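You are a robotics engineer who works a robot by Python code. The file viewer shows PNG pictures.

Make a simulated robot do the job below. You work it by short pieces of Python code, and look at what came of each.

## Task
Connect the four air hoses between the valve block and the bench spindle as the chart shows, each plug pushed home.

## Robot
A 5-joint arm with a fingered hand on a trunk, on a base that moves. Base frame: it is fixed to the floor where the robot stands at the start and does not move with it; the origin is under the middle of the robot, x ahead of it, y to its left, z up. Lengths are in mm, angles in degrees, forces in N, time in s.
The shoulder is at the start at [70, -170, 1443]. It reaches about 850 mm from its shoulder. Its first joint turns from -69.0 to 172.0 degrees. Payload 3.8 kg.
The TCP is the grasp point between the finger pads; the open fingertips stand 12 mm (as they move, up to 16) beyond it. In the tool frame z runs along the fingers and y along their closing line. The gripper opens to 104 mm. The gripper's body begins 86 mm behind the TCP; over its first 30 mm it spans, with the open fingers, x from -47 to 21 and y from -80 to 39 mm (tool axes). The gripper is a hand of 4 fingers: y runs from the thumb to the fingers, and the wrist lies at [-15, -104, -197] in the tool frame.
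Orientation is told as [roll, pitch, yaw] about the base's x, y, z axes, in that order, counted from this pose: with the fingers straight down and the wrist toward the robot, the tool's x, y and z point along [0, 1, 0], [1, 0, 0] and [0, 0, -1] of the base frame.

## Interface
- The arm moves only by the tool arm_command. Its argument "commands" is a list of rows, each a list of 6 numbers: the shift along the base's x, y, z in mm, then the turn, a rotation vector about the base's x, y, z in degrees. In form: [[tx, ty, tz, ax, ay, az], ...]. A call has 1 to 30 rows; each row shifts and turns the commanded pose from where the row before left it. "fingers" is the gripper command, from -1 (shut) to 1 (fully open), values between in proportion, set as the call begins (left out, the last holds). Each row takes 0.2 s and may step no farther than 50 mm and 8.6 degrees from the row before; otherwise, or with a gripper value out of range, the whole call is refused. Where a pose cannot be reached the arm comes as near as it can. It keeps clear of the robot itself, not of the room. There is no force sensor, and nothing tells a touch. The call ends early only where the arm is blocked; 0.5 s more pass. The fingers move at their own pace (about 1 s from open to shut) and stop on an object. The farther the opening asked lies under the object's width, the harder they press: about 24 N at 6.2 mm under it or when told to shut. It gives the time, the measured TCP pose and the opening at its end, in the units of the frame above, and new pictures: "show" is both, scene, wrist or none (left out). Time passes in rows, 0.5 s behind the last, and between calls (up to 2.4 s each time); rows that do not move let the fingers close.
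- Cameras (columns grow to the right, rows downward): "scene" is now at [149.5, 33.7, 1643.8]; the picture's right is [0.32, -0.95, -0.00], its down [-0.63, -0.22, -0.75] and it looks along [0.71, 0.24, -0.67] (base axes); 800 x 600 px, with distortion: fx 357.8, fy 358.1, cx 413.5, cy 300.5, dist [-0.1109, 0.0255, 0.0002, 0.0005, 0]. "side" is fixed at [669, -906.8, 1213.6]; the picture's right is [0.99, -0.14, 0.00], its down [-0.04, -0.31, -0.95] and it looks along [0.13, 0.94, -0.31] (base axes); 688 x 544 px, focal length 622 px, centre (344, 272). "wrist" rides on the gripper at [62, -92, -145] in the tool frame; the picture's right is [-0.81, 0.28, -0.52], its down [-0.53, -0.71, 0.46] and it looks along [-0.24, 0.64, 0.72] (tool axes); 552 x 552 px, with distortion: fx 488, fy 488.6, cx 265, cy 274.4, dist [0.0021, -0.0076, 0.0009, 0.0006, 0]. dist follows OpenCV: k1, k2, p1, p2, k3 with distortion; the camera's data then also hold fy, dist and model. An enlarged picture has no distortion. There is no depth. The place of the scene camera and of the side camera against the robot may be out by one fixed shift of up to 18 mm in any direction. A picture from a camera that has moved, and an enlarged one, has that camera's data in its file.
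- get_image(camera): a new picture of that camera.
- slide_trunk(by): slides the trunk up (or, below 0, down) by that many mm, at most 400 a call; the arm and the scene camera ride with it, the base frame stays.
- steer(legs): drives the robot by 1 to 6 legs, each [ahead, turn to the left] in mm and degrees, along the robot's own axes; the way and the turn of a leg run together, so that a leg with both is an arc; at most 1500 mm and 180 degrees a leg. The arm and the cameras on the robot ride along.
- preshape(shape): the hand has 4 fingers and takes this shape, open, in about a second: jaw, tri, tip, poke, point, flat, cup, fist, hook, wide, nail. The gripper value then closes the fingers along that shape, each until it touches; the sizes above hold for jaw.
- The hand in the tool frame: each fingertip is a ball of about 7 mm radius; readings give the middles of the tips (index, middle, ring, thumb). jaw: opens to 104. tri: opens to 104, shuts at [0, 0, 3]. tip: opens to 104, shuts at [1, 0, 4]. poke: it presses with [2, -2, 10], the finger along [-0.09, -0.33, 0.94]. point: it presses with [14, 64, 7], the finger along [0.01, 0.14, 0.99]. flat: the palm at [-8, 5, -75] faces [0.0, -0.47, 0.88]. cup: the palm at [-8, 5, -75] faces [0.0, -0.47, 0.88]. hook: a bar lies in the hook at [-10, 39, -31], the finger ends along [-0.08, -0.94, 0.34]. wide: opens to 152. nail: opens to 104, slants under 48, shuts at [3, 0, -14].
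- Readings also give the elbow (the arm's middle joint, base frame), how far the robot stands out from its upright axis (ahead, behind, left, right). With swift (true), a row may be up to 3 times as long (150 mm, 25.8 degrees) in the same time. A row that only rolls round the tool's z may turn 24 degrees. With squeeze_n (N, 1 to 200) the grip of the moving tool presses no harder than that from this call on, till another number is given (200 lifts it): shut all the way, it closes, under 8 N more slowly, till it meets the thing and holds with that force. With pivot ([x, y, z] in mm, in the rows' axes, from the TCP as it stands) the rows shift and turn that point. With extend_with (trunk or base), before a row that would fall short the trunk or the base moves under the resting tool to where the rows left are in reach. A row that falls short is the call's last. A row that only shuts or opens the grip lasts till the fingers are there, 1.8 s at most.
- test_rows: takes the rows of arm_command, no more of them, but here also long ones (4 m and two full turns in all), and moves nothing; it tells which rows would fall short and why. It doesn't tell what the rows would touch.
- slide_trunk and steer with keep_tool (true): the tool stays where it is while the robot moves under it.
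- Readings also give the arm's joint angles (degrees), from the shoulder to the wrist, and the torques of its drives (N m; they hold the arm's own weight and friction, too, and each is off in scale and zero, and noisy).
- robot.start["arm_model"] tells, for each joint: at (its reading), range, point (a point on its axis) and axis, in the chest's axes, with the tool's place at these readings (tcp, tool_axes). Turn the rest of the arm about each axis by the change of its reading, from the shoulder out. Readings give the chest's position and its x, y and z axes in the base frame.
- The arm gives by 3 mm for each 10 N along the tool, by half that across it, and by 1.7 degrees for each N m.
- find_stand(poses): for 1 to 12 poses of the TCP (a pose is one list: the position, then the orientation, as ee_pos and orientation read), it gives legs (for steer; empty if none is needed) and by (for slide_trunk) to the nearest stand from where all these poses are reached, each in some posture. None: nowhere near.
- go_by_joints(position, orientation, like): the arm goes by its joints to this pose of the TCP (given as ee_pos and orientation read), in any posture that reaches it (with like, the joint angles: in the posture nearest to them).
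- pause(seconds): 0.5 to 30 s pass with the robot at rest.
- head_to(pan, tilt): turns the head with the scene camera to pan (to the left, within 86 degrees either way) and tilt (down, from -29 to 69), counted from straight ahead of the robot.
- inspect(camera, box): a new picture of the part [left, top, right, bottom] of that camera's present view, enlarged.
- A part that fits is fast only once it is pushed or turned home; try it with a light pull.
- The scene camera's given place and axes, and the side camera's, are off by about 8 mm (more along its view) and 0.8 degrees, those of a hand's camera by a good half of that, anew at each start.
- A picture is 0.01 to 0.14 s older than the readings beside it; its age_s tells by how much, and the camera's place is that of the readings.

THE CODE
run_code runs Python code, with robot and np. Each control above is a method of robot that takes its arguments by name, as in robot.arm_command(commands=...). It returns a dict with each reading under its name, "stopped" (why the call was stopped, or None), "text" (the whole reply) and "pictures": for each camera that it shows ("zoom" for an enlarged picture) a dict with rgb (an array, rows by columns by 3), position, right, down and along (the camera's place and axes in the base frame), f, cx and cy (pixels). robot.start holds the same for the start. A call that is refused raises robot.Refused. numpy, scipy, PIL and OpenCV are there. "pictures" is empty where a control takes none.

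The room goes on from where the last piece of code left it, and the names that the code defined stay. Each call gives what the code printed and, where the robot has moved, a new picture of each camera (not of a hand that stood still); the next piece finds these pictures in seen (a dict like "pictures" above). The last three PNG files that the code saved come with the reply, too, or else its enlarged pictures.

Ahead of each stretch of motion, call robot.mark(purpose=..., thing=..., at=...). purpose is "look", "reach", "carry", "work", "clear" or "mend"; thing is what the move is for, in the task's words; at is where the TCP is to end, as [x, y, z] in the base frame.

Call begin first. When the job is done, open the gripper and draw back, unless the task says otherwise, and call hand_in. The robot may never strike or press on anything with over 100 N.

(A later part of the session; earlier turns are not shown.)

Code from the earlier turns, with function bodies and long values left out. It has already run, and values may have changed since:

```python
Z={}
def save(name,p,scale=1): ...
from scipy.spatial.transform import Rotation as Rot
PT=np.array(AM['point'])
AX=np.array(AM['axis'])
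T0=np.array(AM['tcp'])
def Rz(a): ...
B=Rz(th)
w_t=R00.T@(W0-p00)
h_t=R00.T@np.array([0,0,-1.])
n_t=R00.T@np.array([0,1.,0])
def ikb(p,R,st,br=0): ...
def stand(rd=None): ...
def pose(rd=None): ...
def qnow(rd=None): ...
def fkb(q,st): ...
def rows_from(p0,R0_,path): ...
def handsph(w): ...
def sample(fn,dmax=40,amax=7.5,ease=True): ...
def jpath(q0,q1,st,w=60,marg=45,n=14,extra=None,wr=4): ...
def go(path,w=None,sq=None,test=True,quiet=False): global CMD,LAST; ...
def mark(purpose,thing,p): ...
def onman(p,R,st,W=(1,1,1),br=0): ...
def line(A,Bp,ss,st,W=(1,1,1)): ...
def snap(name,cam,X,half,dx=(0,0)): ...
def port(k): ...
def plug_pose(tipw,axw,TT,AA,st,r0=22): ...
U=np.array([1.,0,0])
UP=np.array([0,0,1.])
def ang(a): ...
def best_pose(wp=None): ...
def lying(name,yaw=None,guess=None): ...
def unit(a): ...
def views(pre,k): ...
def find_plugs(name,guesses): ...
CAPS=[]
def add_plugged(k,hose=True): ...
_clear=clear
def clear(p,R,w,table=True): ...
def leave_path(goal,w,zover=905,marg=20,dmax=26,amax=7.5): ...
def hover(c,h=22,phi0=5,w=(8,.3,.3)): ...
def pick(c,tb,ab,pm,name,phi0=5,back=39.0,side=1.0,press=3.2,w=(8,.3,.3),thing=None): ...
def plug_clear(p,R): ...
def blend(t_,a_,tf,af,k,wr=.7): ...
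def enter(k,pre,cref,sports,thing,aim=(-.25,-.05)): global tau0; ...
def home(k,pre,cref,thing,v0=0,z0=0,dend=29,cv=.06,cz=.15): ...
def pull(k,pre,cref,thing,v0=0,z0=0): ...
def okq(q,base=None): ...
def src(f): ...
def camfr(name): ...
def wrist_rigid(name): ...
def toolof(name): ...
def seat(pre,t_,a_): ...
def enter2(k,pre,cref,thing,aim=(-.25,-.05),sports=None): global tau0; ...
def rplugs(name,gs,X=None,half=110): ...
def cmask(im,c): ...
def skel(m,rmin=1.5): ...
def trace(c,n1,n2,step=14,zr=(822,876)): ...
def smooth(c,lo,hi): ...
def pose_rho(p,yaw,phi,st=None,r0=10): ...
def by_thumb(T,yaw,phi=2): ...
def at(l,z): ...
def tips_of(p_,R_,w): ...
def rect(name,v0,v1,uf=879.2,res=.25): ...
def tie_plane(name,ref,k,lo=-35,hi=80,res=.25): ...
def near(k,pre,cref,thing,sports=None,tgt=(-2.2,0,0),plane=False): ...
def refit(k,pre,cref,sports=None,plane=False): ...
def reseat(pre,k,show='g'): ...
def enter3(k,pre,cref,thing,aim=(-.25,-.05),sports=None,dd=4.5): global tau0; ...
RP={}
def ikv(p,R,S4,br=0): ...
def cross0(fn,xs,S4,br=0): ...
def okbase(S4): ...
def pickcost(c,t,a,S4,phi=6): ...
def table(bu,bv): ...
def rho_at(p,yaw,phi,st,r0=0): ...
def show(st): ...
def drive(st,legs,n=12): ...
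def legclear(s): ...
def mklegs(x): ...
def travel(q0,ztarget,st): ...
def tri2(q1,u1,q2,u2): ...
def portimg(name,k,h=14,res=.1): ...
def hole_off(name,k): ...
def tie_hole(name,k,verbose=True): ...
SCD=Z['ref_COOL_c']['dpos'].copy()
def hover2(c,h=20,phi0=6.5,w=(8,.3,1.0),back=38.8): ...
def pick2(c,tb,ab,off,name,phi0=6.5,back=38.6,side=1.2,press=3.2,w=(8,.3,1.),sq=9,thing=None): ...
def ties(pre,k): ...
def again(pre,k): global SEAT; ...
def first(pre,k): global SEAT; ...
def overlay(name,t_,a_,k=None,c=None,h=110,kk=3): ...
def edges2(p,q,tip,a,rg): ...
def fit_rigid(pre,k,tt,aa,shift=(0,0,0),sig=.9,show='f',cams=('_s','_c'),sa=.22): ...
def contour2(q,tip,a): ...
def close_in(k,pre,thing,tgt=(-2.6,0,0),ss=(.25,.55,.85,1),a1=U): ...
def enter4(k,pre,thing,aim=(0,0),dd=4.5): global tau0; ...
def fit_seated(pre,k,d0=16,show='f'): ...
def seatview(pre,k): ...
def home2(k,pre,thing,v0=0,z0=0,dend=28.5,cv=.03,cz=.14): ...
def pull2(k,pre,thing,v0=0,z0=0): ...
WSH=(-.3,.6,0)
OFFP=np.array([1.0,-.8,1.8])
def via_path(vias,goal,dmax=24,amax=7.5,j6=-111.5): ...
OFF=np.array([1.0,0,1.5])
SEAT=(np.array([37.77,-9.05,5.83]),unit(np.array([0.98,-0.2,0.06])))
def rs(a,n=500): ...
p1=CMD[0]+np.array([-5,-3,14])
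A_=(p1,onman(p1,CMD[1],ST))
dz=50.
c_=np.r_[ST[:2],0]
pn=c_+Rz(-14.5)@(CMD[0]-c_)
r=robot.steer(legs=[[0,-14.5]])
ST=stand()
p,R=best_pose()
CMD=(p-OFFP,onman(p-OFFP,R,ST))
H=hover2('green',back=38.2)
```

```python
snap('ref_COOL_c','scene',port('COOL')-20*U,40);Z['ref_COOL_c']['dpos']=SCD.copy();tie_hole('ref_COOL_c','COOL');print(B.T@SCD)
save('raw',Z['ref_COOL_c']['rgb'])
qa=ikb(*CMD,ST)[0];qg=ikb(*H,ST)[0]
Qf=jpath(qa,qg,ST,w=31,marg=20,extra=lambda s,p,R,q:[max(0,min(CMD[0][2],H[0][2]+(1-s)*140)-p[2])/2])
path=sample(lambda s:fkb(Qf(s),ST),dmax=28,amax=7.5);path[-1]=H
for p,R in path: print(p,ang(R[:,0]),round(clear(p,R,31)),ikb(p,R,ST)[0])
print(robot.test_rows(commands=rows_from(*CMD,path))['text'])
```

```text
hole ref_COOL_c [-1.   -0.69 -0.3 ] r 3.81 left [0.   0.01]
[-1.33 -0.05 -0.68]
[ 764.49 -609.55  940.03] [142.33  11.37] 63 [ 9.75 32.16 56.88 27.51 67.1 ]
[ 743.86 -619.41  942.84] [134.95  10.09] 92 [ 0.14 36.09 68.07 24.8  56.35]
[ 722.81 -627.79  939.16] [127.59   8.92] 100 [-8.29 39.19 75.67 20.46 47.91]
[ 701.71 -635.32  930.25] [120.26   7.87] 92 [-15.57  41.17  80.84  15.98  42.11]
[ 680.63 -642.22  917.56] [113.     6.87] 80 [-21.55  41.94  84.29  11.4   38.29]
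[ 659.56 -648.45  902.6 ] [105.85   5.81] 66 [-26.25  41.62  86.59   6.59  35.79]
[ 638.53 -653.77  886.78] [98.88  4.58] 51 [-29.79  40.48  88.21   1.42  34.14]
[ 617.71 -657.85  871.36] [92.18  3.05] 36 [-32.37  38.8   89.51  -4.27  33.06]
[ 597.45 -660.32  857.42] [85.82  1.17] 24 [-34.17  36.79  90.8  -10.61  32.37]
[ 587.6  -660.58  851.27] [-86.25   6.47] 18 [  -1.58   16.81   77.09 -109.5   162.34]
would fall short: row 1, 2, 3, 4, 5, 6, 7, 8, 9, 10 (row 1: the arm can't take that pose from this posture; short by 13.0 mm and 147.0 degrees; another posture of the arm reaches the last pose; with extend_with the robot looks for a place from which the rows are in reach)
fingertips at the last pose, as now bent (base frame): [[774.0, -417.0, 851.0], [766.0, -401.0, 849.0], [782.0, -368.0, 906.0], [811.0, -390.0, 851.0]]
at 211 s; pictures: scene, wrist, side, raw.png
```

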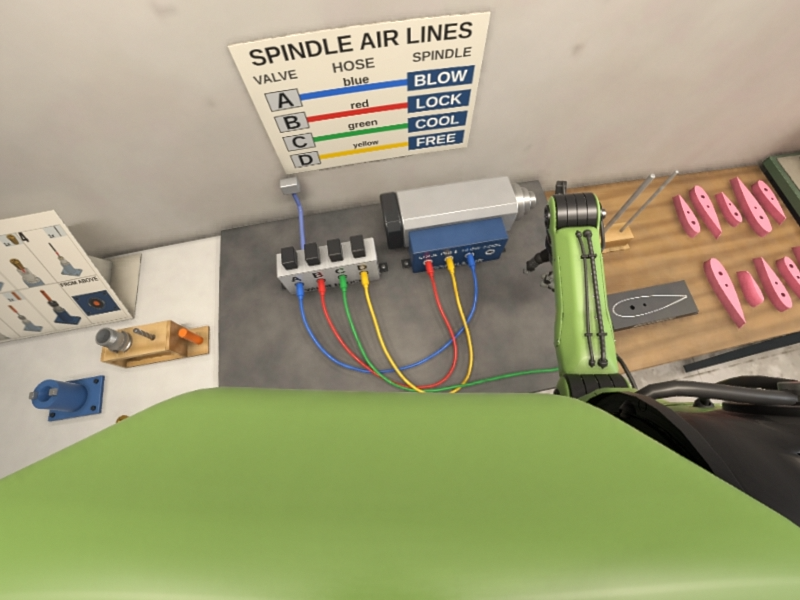

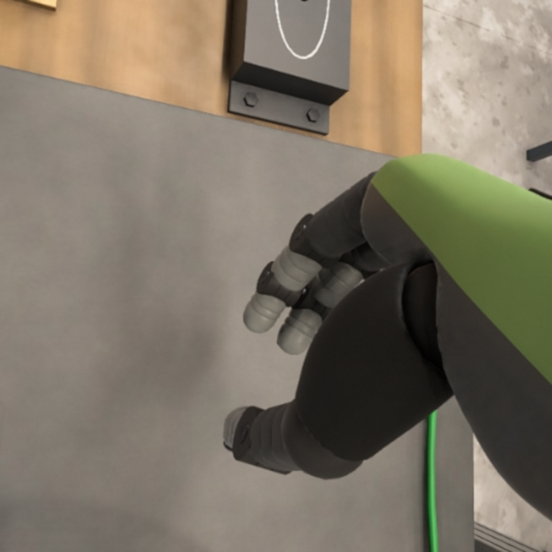

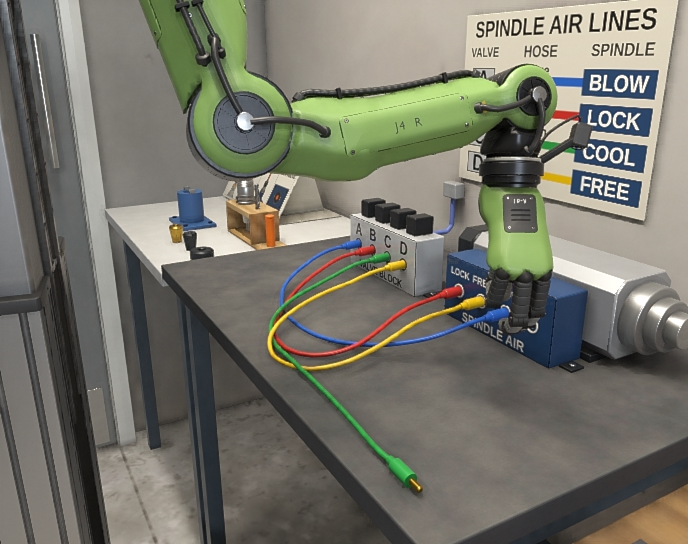

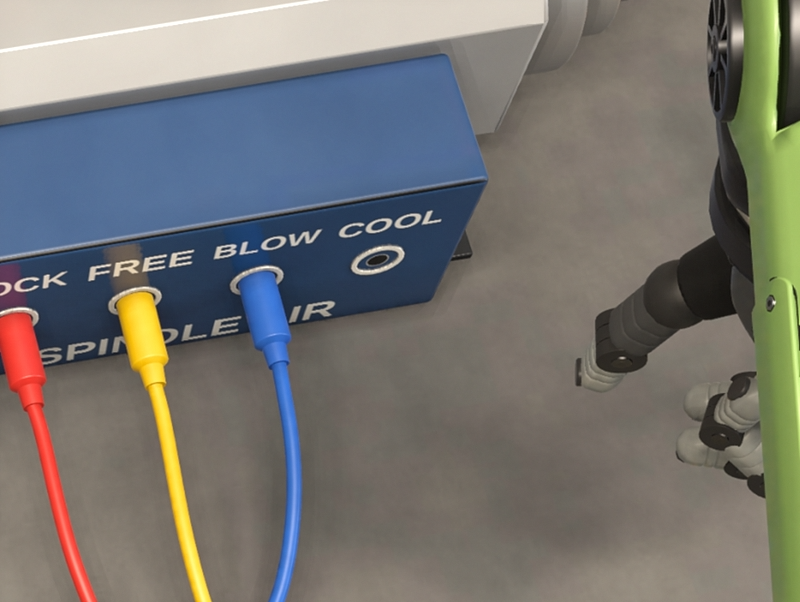

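```python
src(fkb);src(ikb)
import types
def usedglobals(fn,seen_=None):
    out=set();st_=[fn.__code__]
    while st_:
        c=st_.pop();out|=set(c.co_names);st_+=[k for k in c.co_consts if isinstance(k,types.CodeType)]
    return out
mine={'p0','R0','x','q_','p1','R1','x1','q1','pp','Rp','r0','q2','r1','q3','st','hd','zz','w','f','p','R','r','dz','c_','pn','A_','H','qa','qg','Qf','path','rs','d','p_','R_','res_','Image','thing'}
import dis
for n_,fn_ in list(globals().items()):
    if isinstance(fn_,types.FunctionType) and fn_.__module__ in(None,'__main__',fkb.__module__):
        g_=set();st_=[fn_.__code__]
        while st_:
            c__=st_.pop();g_|={i.argval for i in dis.get_instructions(c__) if i.opname=='LOAD_GLOBAL'};st_+=[k for k in c__.co_consts if isinstance(k,types.CodeType)]
        if g_&mine: print(n_,g_&mine)
```

```text
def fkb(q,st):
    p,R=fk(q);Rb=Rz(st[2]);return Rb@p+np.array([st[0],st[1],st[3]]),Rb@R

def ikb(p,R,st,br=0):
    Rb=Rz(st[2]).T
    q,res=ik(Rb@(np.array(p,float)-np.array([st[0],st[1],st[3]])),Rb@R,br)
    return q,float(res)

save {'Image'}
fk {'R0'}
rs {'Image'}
at 211 s; pictures: none, as the robot has not moved
```

```python
am=robot.start['arm_model']
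from scipy.linalg import polar
for cand in (np.array(am['tool_axes']).T,np.array(am['tool_axes'])):
    R0=polar(cand)[0]
    p,R=fkb(ikb(*CMD,ST)[0],ST);print(p-CMD[0],Rot.from_matrix(R@CMD[1].T).as_rotvec(degrees=True))
R0=polar(np.array(am['tool_axes']).T)[0]
print(R0.T@(PT[5]-T0),w_t,R0.T@AX[6],h_t,R0.T@AX[5],n_t)
p,R=fkb(ikb(*H,ST)[0],ST);print(p-H[0],Rot.from_matrix(R@H[1].T).as_rotvec(degrees=True))
```

```text
[ 0.17 -0.13  0.03] [-0.01 -0.03  0.01]
[ 0.17 -0.13  0.03] [-0.01 -0.04  0.  ]
[ -15.03 -104.4  -197.2 ] [ -14.95 -104.39 -197.21] [-0.   0.6  0.8] [0.  0.6 0.8] [ 0.68  0.58 -0.44] [ 1. -0. -0.]
[ 0.07 -0.27  0.04] [-0.03 -0.02  0.01]
at 211 s; pictures: none, as the robot has not moved
```

```python
qa=ikb(*CMD,ST)[0];qg=ikb(*H,ST)[0]
Qf=jpath(qa,qg,ST,w=31,marg=20,extra=lambda s,p,R,q:[max(0,min(CMD[0][2],H[0][2]+(1-s)*140)-p[2])/2])
path=sample(lambda s:fkb(Qf(s),ST),dmax=28,amax=7.5);path[-1]=H
for p,R in path: print(p,ang(R[:,0]),round(clear(p,R,31)),ikb(p,R,ST)[0])
print(robot.test_rows(commands=rows_from(*CMD,path))['text'])
```

```text
[ 764.49 -609.55  940.03] [-29.98  -1.12] 98 [   7.34   13.22   92.51 -105.11  106.17]
[ 743.86 -619.41  942.84] [-37.02  -0.12] 103 [   4.64   14.67   95.85 -107.3   113.57]
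[ 722.81 -627.79  939.16] [-44.06   0.79] 100 [   2.13   15.8    97.5  -108.51  121.  ]
[ 701.71 -635.32  930.25] [-51.07   1.55] 91 [  -0.02   16.6    97.54 -109.    128.3 ]
[ 680.63 -642.22  917.56] [-57.98   2.2 ] 79 [  -1.66   17.1    96.11 -109.07  135.34]
[ 659.56 -648.45  902.6 ] [-64.75   2.85] 65 [  -2.7    17.36   93.44 -108.96  142.03]
[ 638.53 -653.77  886.78] [-71.29   3.6 ] 50 [  -3.14   17.4    89.73 -108.86  148.33]
[ 617.71 -657.85  871.36] [-77.54   4.55] 36 [  -2.96   17.27   85.17 -108.91  154.22]
[ 597.45 -660.32  857.42] [-83.44   5.77] 23 [  -2.18   17.01   79.93 -109.21  159.73]
[ 587.6  -660.58  851.27] [-86.25   6.47] 18 [  -1.58   16.81   77.09 -109.5   162.34]
every row is in reach
fingertips at the last pose, as now bent (base frame): [[774.0, -417.0, 851.0], [766.0, -401.0, 849.0], [782.0, -368.0, 906.0], [811.0, -390.0, 851.0]]
at 211 s; pictures: scene, wrist, side
```

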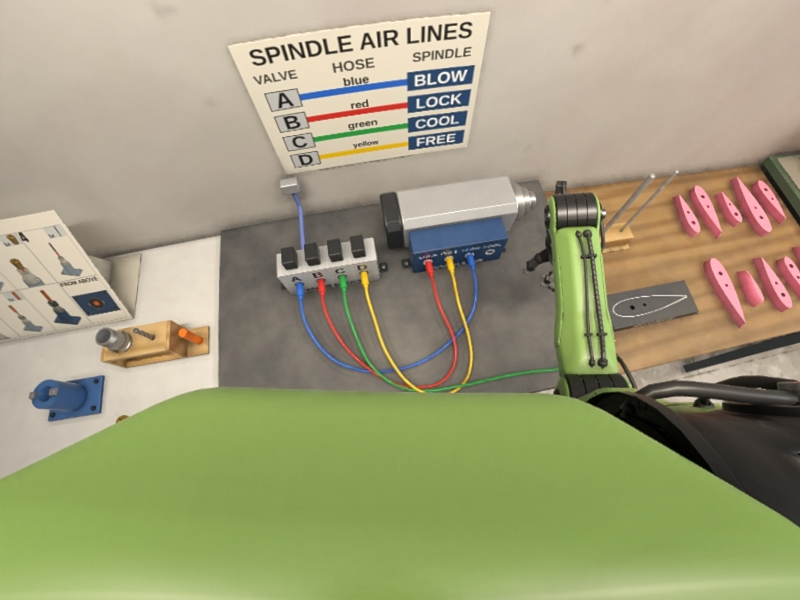

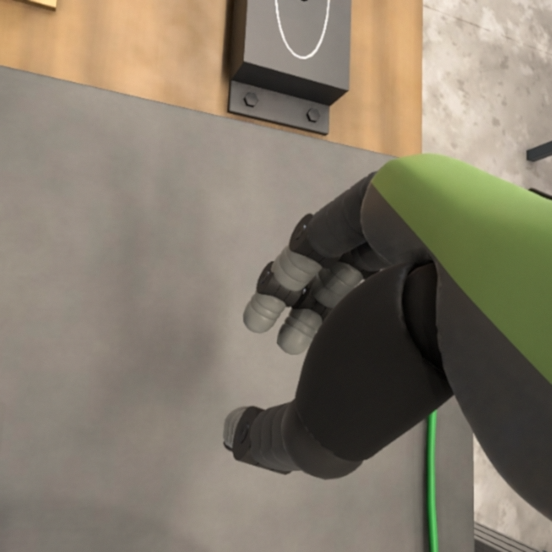

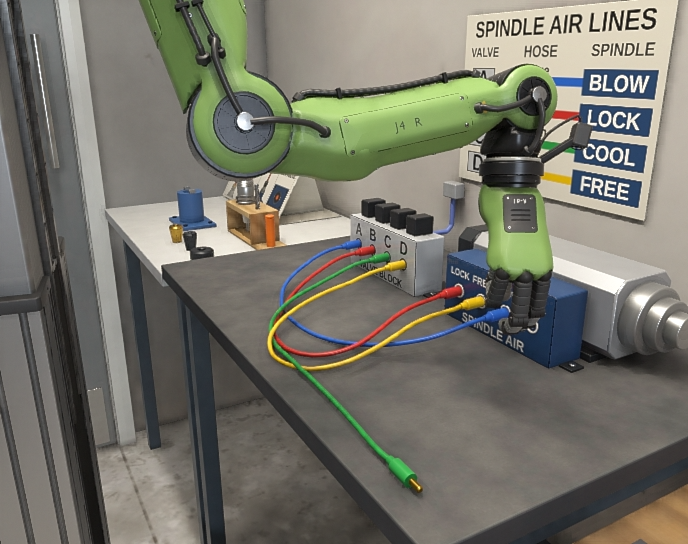

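```python
mark('reach','green hose plug at the spindle side',H[0]-18*UP)
go(path,w=31)
snap('gh','wrist',RP['green'][0]-20*RP['green'][1],42)
tb,ab,pm,Rm_=lying('gh',guess=RP['green'])
```

```text
t 213.3 pos [ 588.46 -661.13  854.  ] err [ 0.86 -0.55  2.73] rot err [-0.03 -0.06  0.06] w 31.9
  tips [[8.9, 21.5, 4.2], [-9.5, 22.7, 4.2], [-24.7, -6.6, -55.8], [-0.1, -24.2, 3.1]] q [  -1.8   16.8   78.  -110.1  162.4] tau [ 5.43  5.08  4.88 -0.66 -0.05] st [ 396.26 -258.17  -11.31 1466.7 ]
plug [ 587.99 -700.58  828.4 ] [-90.73  -0.  ] {'n': [59], 'med': 0.09, 'pin': 0.13, 'body': -0.12, 'rim': -0.08, 'tip': 0.13}
hand [ 587.82 -661.03  853.92] off [ 0.22 -0.45  2.65] | in hand: skew 4.5 at x=0 [ 0.   -0.44 25.68] s 36.7
at 213 s; pictures: scene, wrist, side, f.png
```

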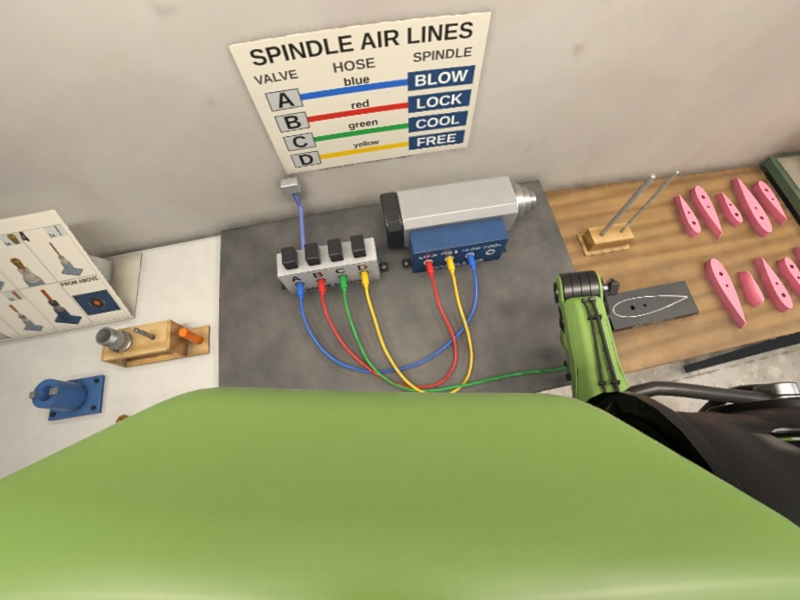

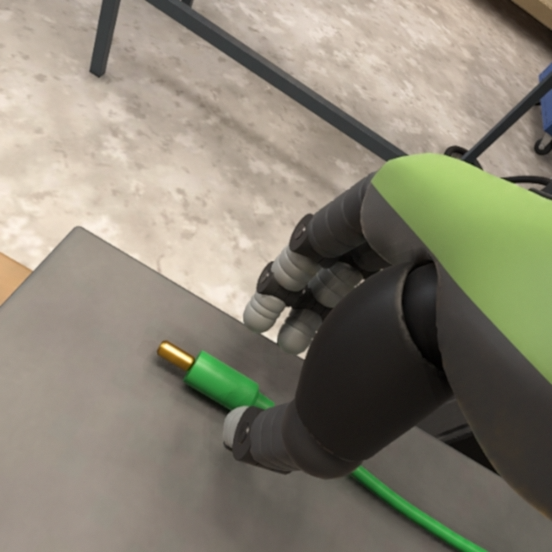

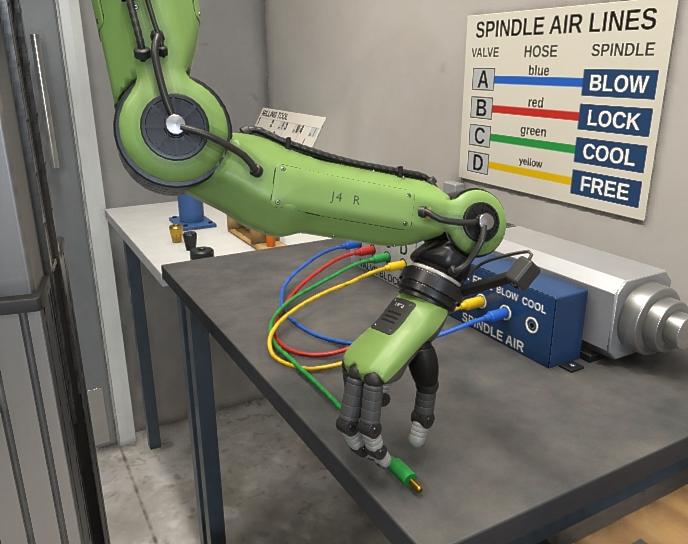

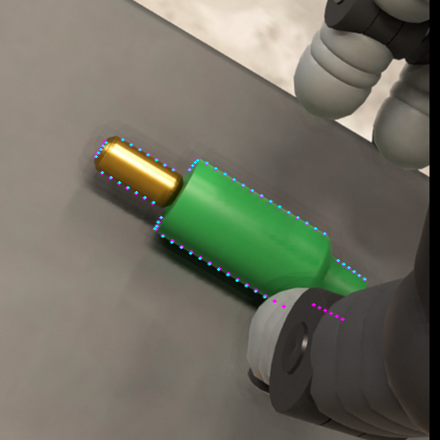

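```python
tb,ab,pm,Rm_=pick2('green',tb,ab,pm-CMD[0],'gg',back=38.2,sq=11)
```

```text
grasp [ 587.26 -661.93  833.08] [ 3.1   6.51 -0.05] [   0.06   16.27   71.36 -105.72  163.38]
t 215.5 pos [ 585.72 -662.63  832.8 ] err [-1.32 -1.15  5.57] rot err [-0.09  0.46  0.14] w 12.7
  tips [[8.1, 13.4, 4.6], [-7.7, 14.2, 3.8], [-24.7, -6.6, -55.8], [0.1, -15.7, 3.0]] q [   0.3   16.2   70.9 -105.8  163.1] tau [ 6.35  3.29  4.53  0.97 -0.11] st [ 395.09 -257.6   -11.32 1466.1 ]
plug [ 587.2  -700.62  828.4 ] [-88.56   0.  ] {'n': [53], 'med': 0.1, 'pin': 0.12, 'body': -0.07, 'rim': -0.09, 'tip': 0.17}
hand [ 585.38 -662.08  832.43] off [-1.66 -0.59  5.2 ] | in hand: skew 1.0 at x=0 [ 0.   -0.87  4.05] s 38.1
at 215 s; pictures: scene, wrist, side, f.png
```

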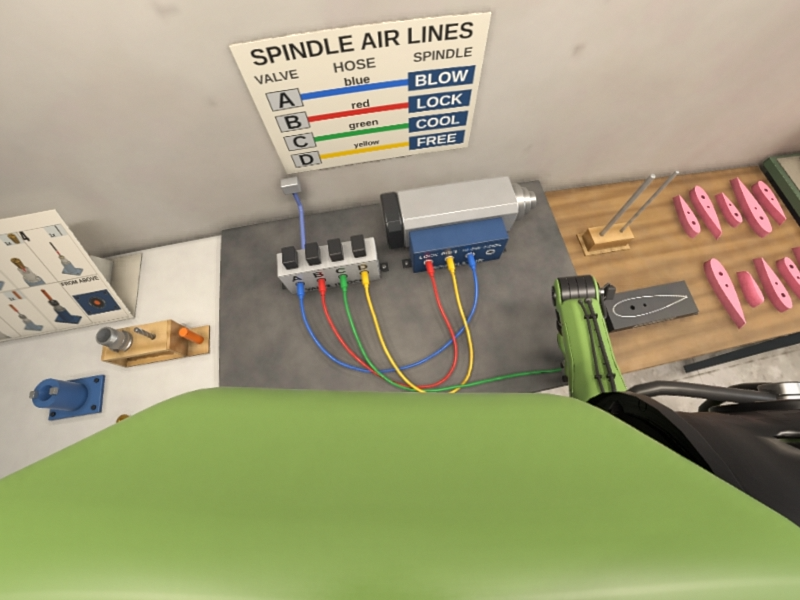

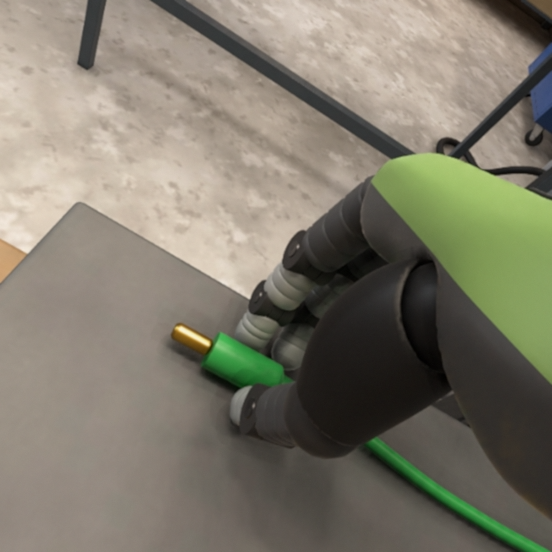

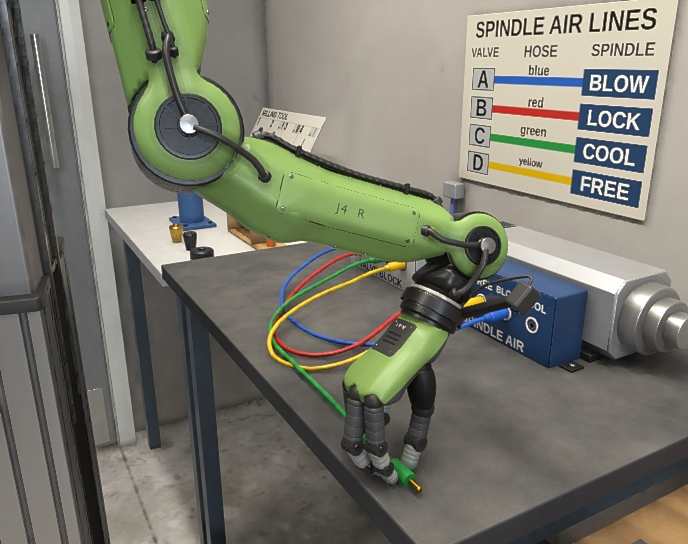

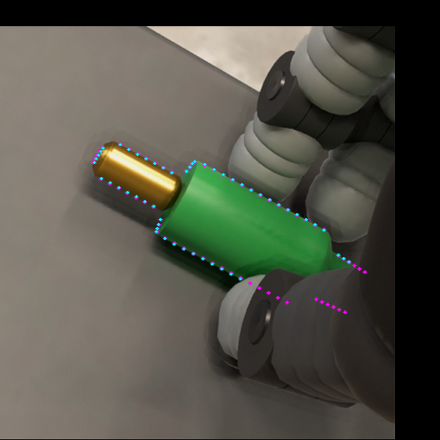

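```python
TT=np.array([38.2,-4.0,8.0]);AA=unit(np.array([.99,-.06,.1]))
pp,Rp,rho_,qq_=plug_pose(port('COOL')-16*U-OFF,U,TT,AA,ST,30);print(pp,rho_,qq_,ang(CMD[1]@AA))
vias=[((591,-661,848),-81),((655,-648,876),-60),((735,-605,884),-30),((792,-560,878),-7)]
path=via_path(vias,(pp,Rp),j6=-112.5)
print(robot.test_rows(commands=rows_from(*CMD,path))['text'])
```

```text
[ 822.58 -546.72  871.96] 31.049884448468013 [ 11.75   5.74  74.31 -82.27  83.75] [-84.29   0.57]
[ 588.37 -661.63  838.42] [-82.95   0.04] 5 178 [  -0.22   16.46   72.83 -106.9   161.93]
[ 598.01 -660.21  856.02] [-77.97  -0.06] 22 174 [  -3.09   17.13   81.01 -107.96  158.35]
[ 615.25 -657.19  865.29] [-72.4   -0.08] 30 164 [  -4.57   17.3    86.01 -106.2   154.15]
[ 634.89 -653.24  871.68] [-66.57  -0.06] 36 153 [  -5.07   17.19   89.05 -103.81  149.36]
[ 654.39 -648.44  875.93] [-60.4   -0.03] 40 142 [  -5.01   16.9    90.75 -101.18  143.94]
[ 672.44 -641.86  878.75] [-53.97  -0.01] 42 132 [ -4.7   16.4   91.72 -98.63 138.07]
[ 690.24 -633.05  881.1 ] [-47.39   0.  ] 44 121 [ -4.07  15.63  92.17 -96.35 131.86]
[ 707.86 -622.73  882.86] [-40.71   0.01] 45 110 [ -3.08  14.63  92.06 -94.3  125.34]
[ 725.38 -611.54  883.88] [-33.94   0.02] 46 100 [ -1.73  13.47  91.33 -92.43 118.58]
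[ 742.59 -599.89  883.9 ] [-27.1    0.02] 46 89 [ -0.08  12.19  89.96 -90.63 111.65]
[ 758.17 -586.7   882.73] [-20.24   0.03] 44 78 [  1.58  10.76  88.25 -88.89 104.67]
[ 774.14 -572.7   880.65] [-13.36   0.03] 42 65 [  3.59   9.2   85.85 -87.16  97.64]
[ 792.39 -559.98  878.  ] [-6.99  0.03] 39 46 [  6.36   7.65  82.25 -85.41  91.06]
[ 812.44 -550.65  874.25] [-2.06  0.03] 32 26 [  9.84   6.33  77.24 -83.4   85.9 ]
[ 822.58 -546.72  871.96] [0. 0.] 28 16 [ 11.75   5.74  74.31 -82.27  83.75]
every row is in reach
fingertips at the last pose, as now bent (base frame): [[977.0, -214.0, 864.0], [961.0, -218.0, 864.0], [945.0, -237.0, 924.0], [962.0, -193.0, 880.0]]
at 215 s; pictures: scene, wrist, side
```

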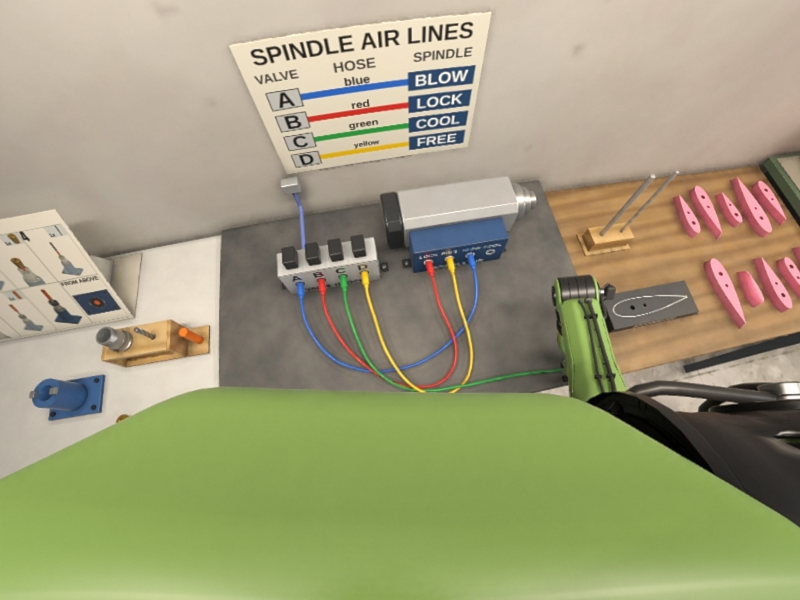

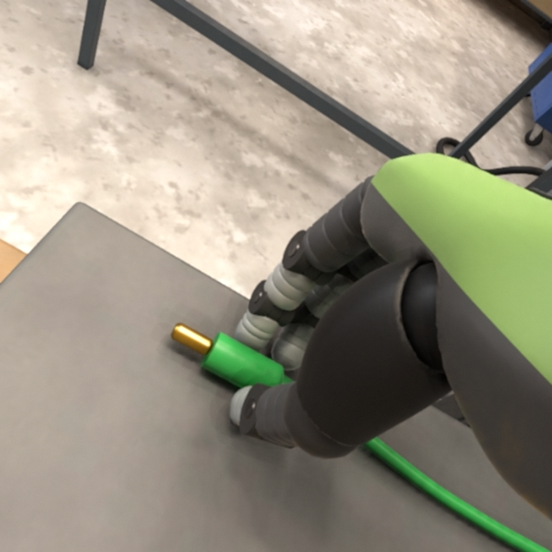

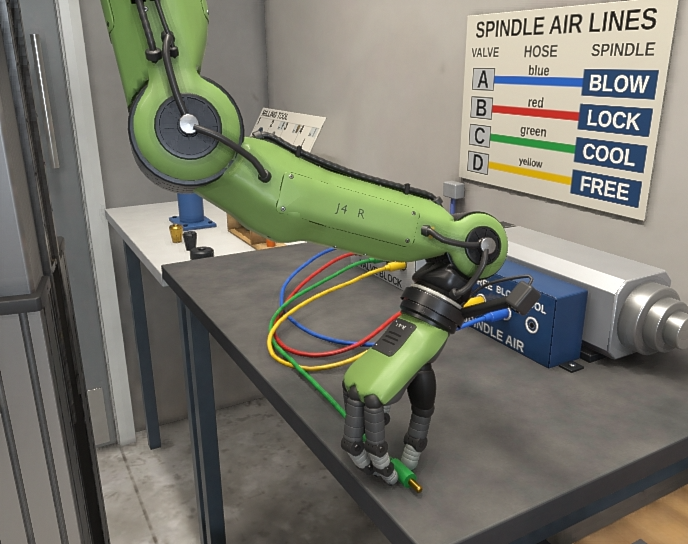

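```python
thing='green hose plug into COOL'
mark('carry',thing,pp)
go(path)
views('G1','COOL')
tr,ar=first('G1','COOL');print(B.T@tr-port('COOL'),B.T@ar)
save('raw',np.hstack([rs(Z['G1'+s]['rgb']) for s in('_w','_s','_c')]))
```

```text
t 219.1 pos [ 821.91 -547.04  875.1 ] err [-0.67 -0.32  3.14] rot err [ 0.07 -0.18 -0.18] w 9.5
  tips [[7.9, 10.2, 3.9], [-9.4, 9.9, 4.3], [-24.9, -3.5, -67.0], [0.5, -13.1, 3.4]] q [ 11.8   5.7  74.9 -82.8  83.9] tau [10.35  2.24  6.15  0.22  0.02] st [ 394.68 -258.62  -11.31 1466.7 ]
  static G1_c 112 of 114 [-0.76 -0.18 -0.27]
  fine n 95 med 0.015 sd [0.05 0.02 0.26 0.06 0.12]
  fine n 95 med 0.014 sd [0.05 0.02 0.26 0.06 0.12]
seat (array([39.03, -2.95,  5.58]), array([ 1.  , -0.05,  0.02])) at x=0 [ 0.   -1.16  4.7 ]
  by the hand [-17.42  -1.86   2.27] [-2.98  3.4 ]
  rigid fit   [-16.79  -2.11   2.12] [-3.15  3.22] x [ 0.63 -0.13 -0.03  0.17 -0.17] n [29, 79] med [0.15, 0.17] sd [0.07 0.05 0.08 0.11 0.15]
[-16.79  -2.11   2.12] [ 1.   -0.05  0.06]
at 219 s; pictures: scene, wrist, side, g.png, f.png, raw.png
```

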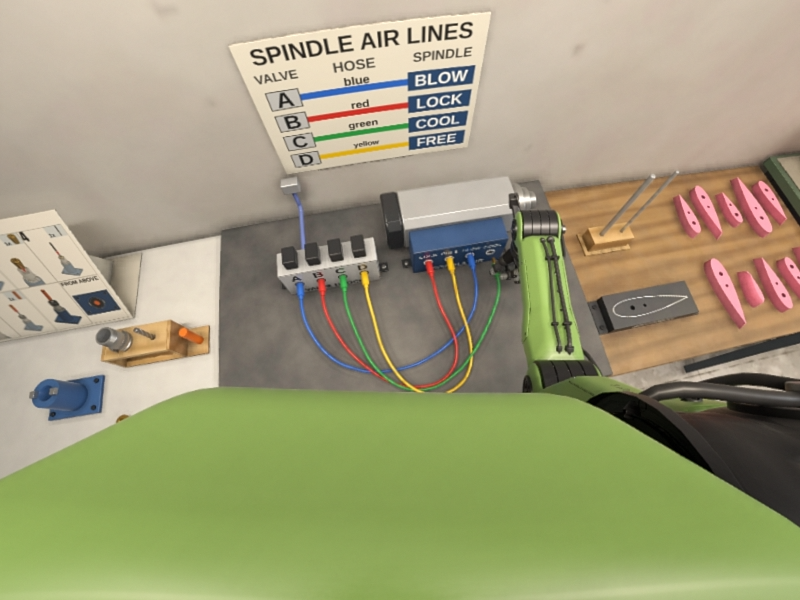

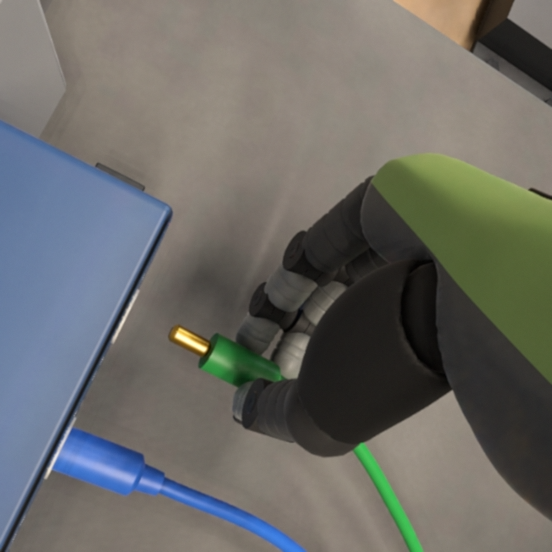

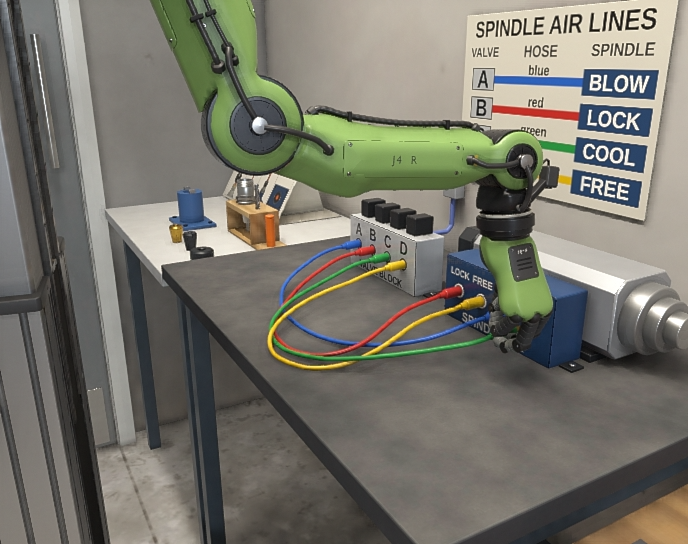

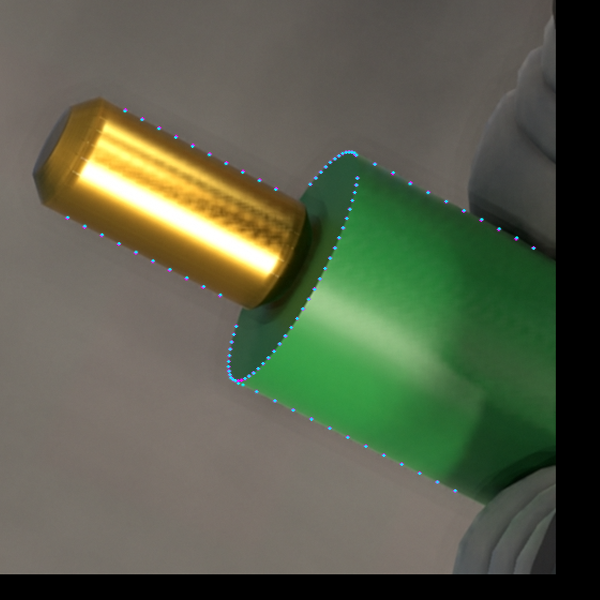

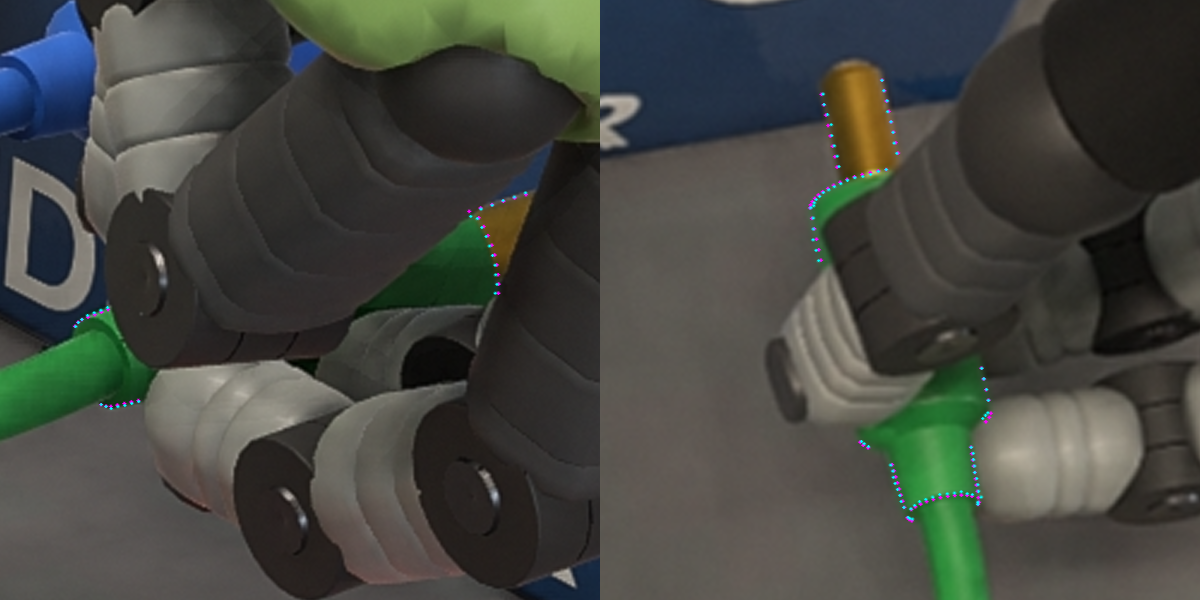

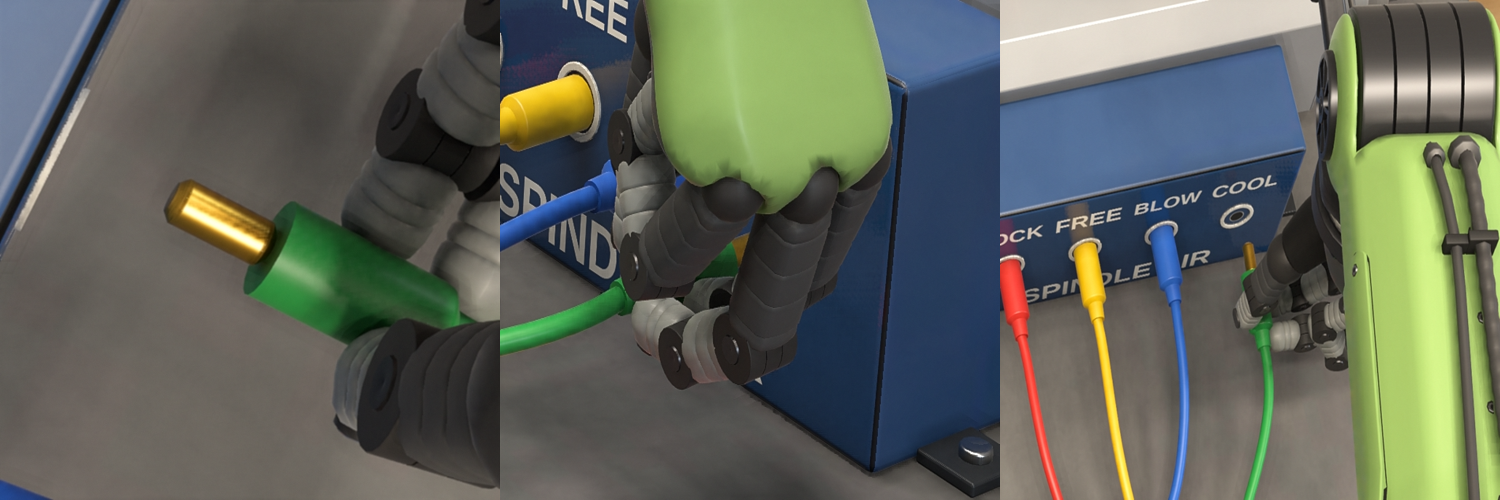

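```python
tr,ar=close_in('COOL','G2',thing,tgt=(-2.4,0,0))
print(B.T@tr-port('COOL'),B.T@ar)
```

```text
in hand [38.82 -4.07  3.85] [ 1.   -0.04  0.02]
rho 32.0 q [ 17.11   5.34  67.02 -83.37  79.86]
clear [29, 29, 25, 22]
t 220.1 pos [ 837.47 -547.37  872.7 ] err [ 0.36 -0.59  0.73] rot err [0.09 0.07 0.18] w 9.6
  tips [[7.9, 10.2, 3.9], [-9.4, 9.9, 4.3], [-24.9, -3.5, -67.0], [0.5, -13.1, 3.4]] q [ 17.2   5.3  67.3 -83.9  79.7] tau [11.57  1.42  6.19 -0.02 -0.03] st [ 395.09 -258.68  -11.31 1466.7 ]
  static G2_c 73 of 75 [-0.92 -0.26 -0.33]
  reseat n 99 x [-0.02 -0.07  0.06 -0.84  0.25] med 0.012
seat (array([38.95, -3.52,  5.66]), array([ 1.  , -0.06,  0.03]))
  by the hand [-2.54  1.14 -0.99] [1.22 0.32]
  rigid fit   [-3.5   0.67 -0.75] [1.18 0.27] x [-0.96 -0.43  0.27  0.04 -0.05] n [27, 74] med [0.11, 0.14] sd [0.07 0.04 0.07 0.11 0.14]
[-3.5   0.67 -0.75] [1.   0.02 0.  ]
at 220 s; pictures: scene, wrist, side, g.png, f.png
```

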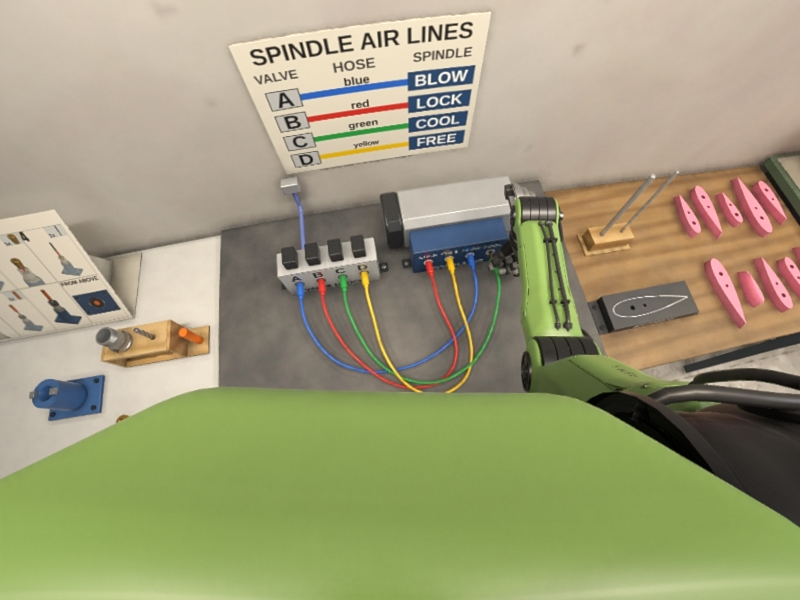

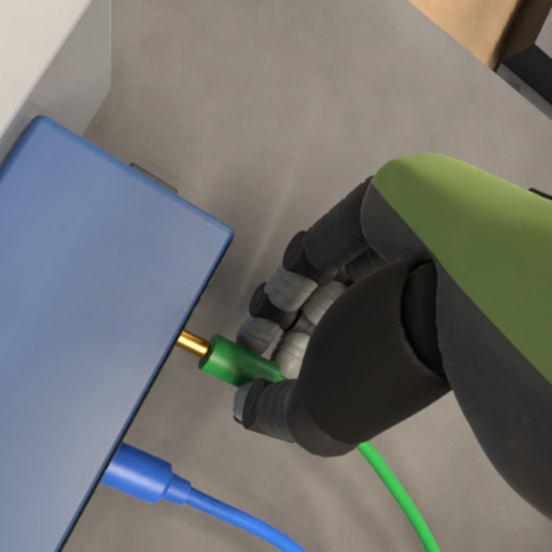

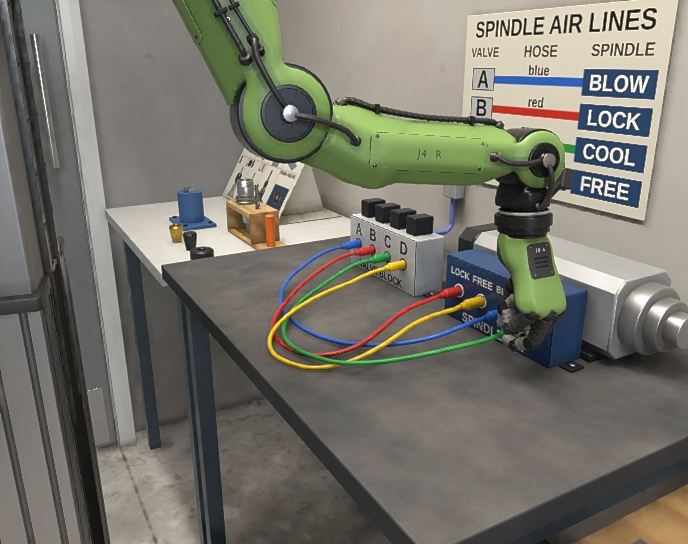

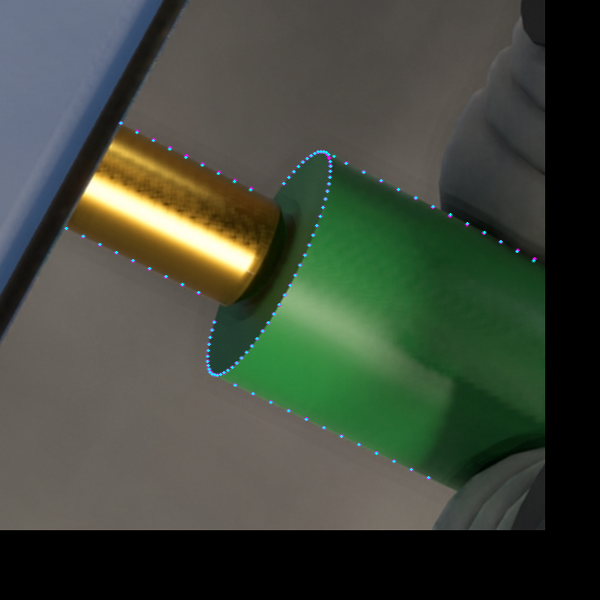

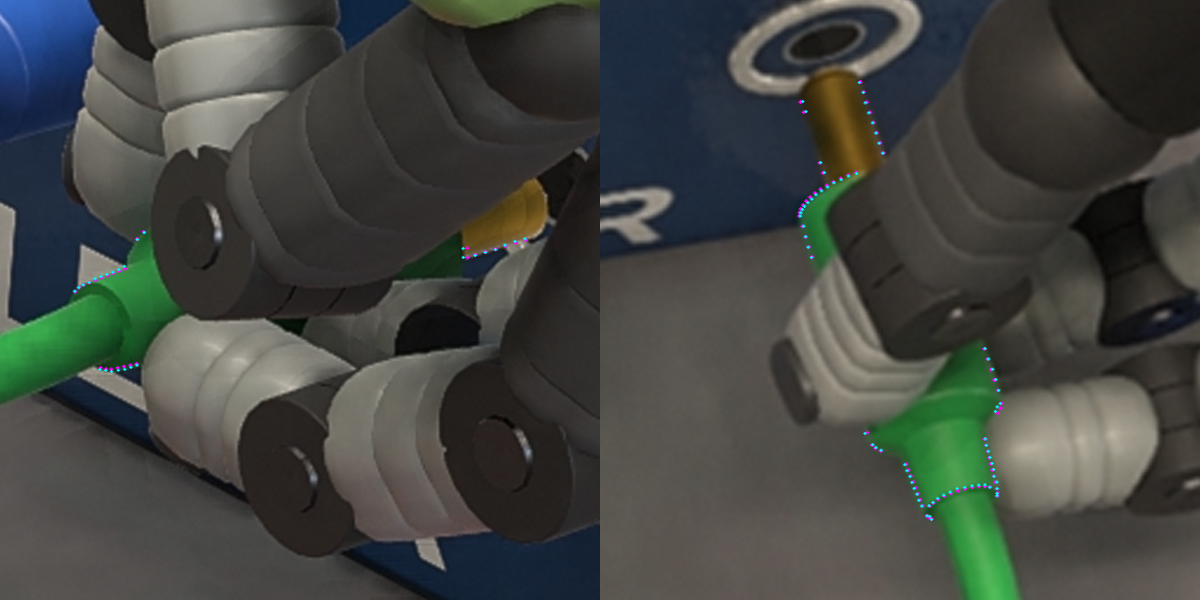

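```python
SEAT2=SEAT
t4,a4=enter4('COOL','G3',thing,aim=(0,0))
print(B.T@t4-port('COOL'),B.T@a4)
t5,a5=fit_rigid('G3','COOL',*SEAT2,shift=WSH,sig=.9)
```

```text
in hand [37.7  -4.2   4.82] [ 1.   -0.06  0.03]
rho 32.4 q [ 18.82   5.13  64.72 -83.2   80.93]
t 221.6 pos [ 845.03 -547.01  875.8 ] err [-0.01 -0.33  2.92] rot err [ 0.17 -0.06  0.06] w 9.7
  tips [[7.9, 10.2, 3.9], [-9.6, 9.2, 2.9], [-24.9, -3.5, -67.0], [0.5, -13.1, 3.4]] q [ 18.8   5.1  65.2 -83.7  80.9] tau [13.02  1.2   6.57  0.49 -0.01] st [ 394.65 -258.72  -11.32 1466.7 ]
force [ 2.78 -0.3  -0.76]
  static G3_c 67 of 68 [-0.68 -0.22 -0.24]
  reseat n 80 x [-0.19 -0.11  0.14  0.21 -0.76] med 0.012
seat (array([38.75, -3.15,  5.88]), array([ 1.  , -0.05,  0.04]))
  by the hand [5.16 0.16 0.75] [-0.31 -0.49]
  rigid fit   [ 4.67  0.01 -0.01] [-0.31 -0.61] x [-0.49 -0.16 -0.67 -0.01 -0.12] n [28, 69] med [0.18, 0.11] sd [0.08 0.04 0.07 0.12 0.15]
[ 4.67  0.01 -0.01] [ 1.   -0.01 -0.01]
  by the hand [5.38 0.34 1.14] [-0.1   0.26]
  rigid fit   [4.72 0.02 0.33] [-0.28 -0.15] x [-0.66 -0.19 -0.52  0.18 -0.42] n [27, 70] med [0.24, 0.11] sd [0.08 0.05 0.07 0.12 0.16]
at 222 s; pictures: scene, wrist, side, g.png, f.png
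```

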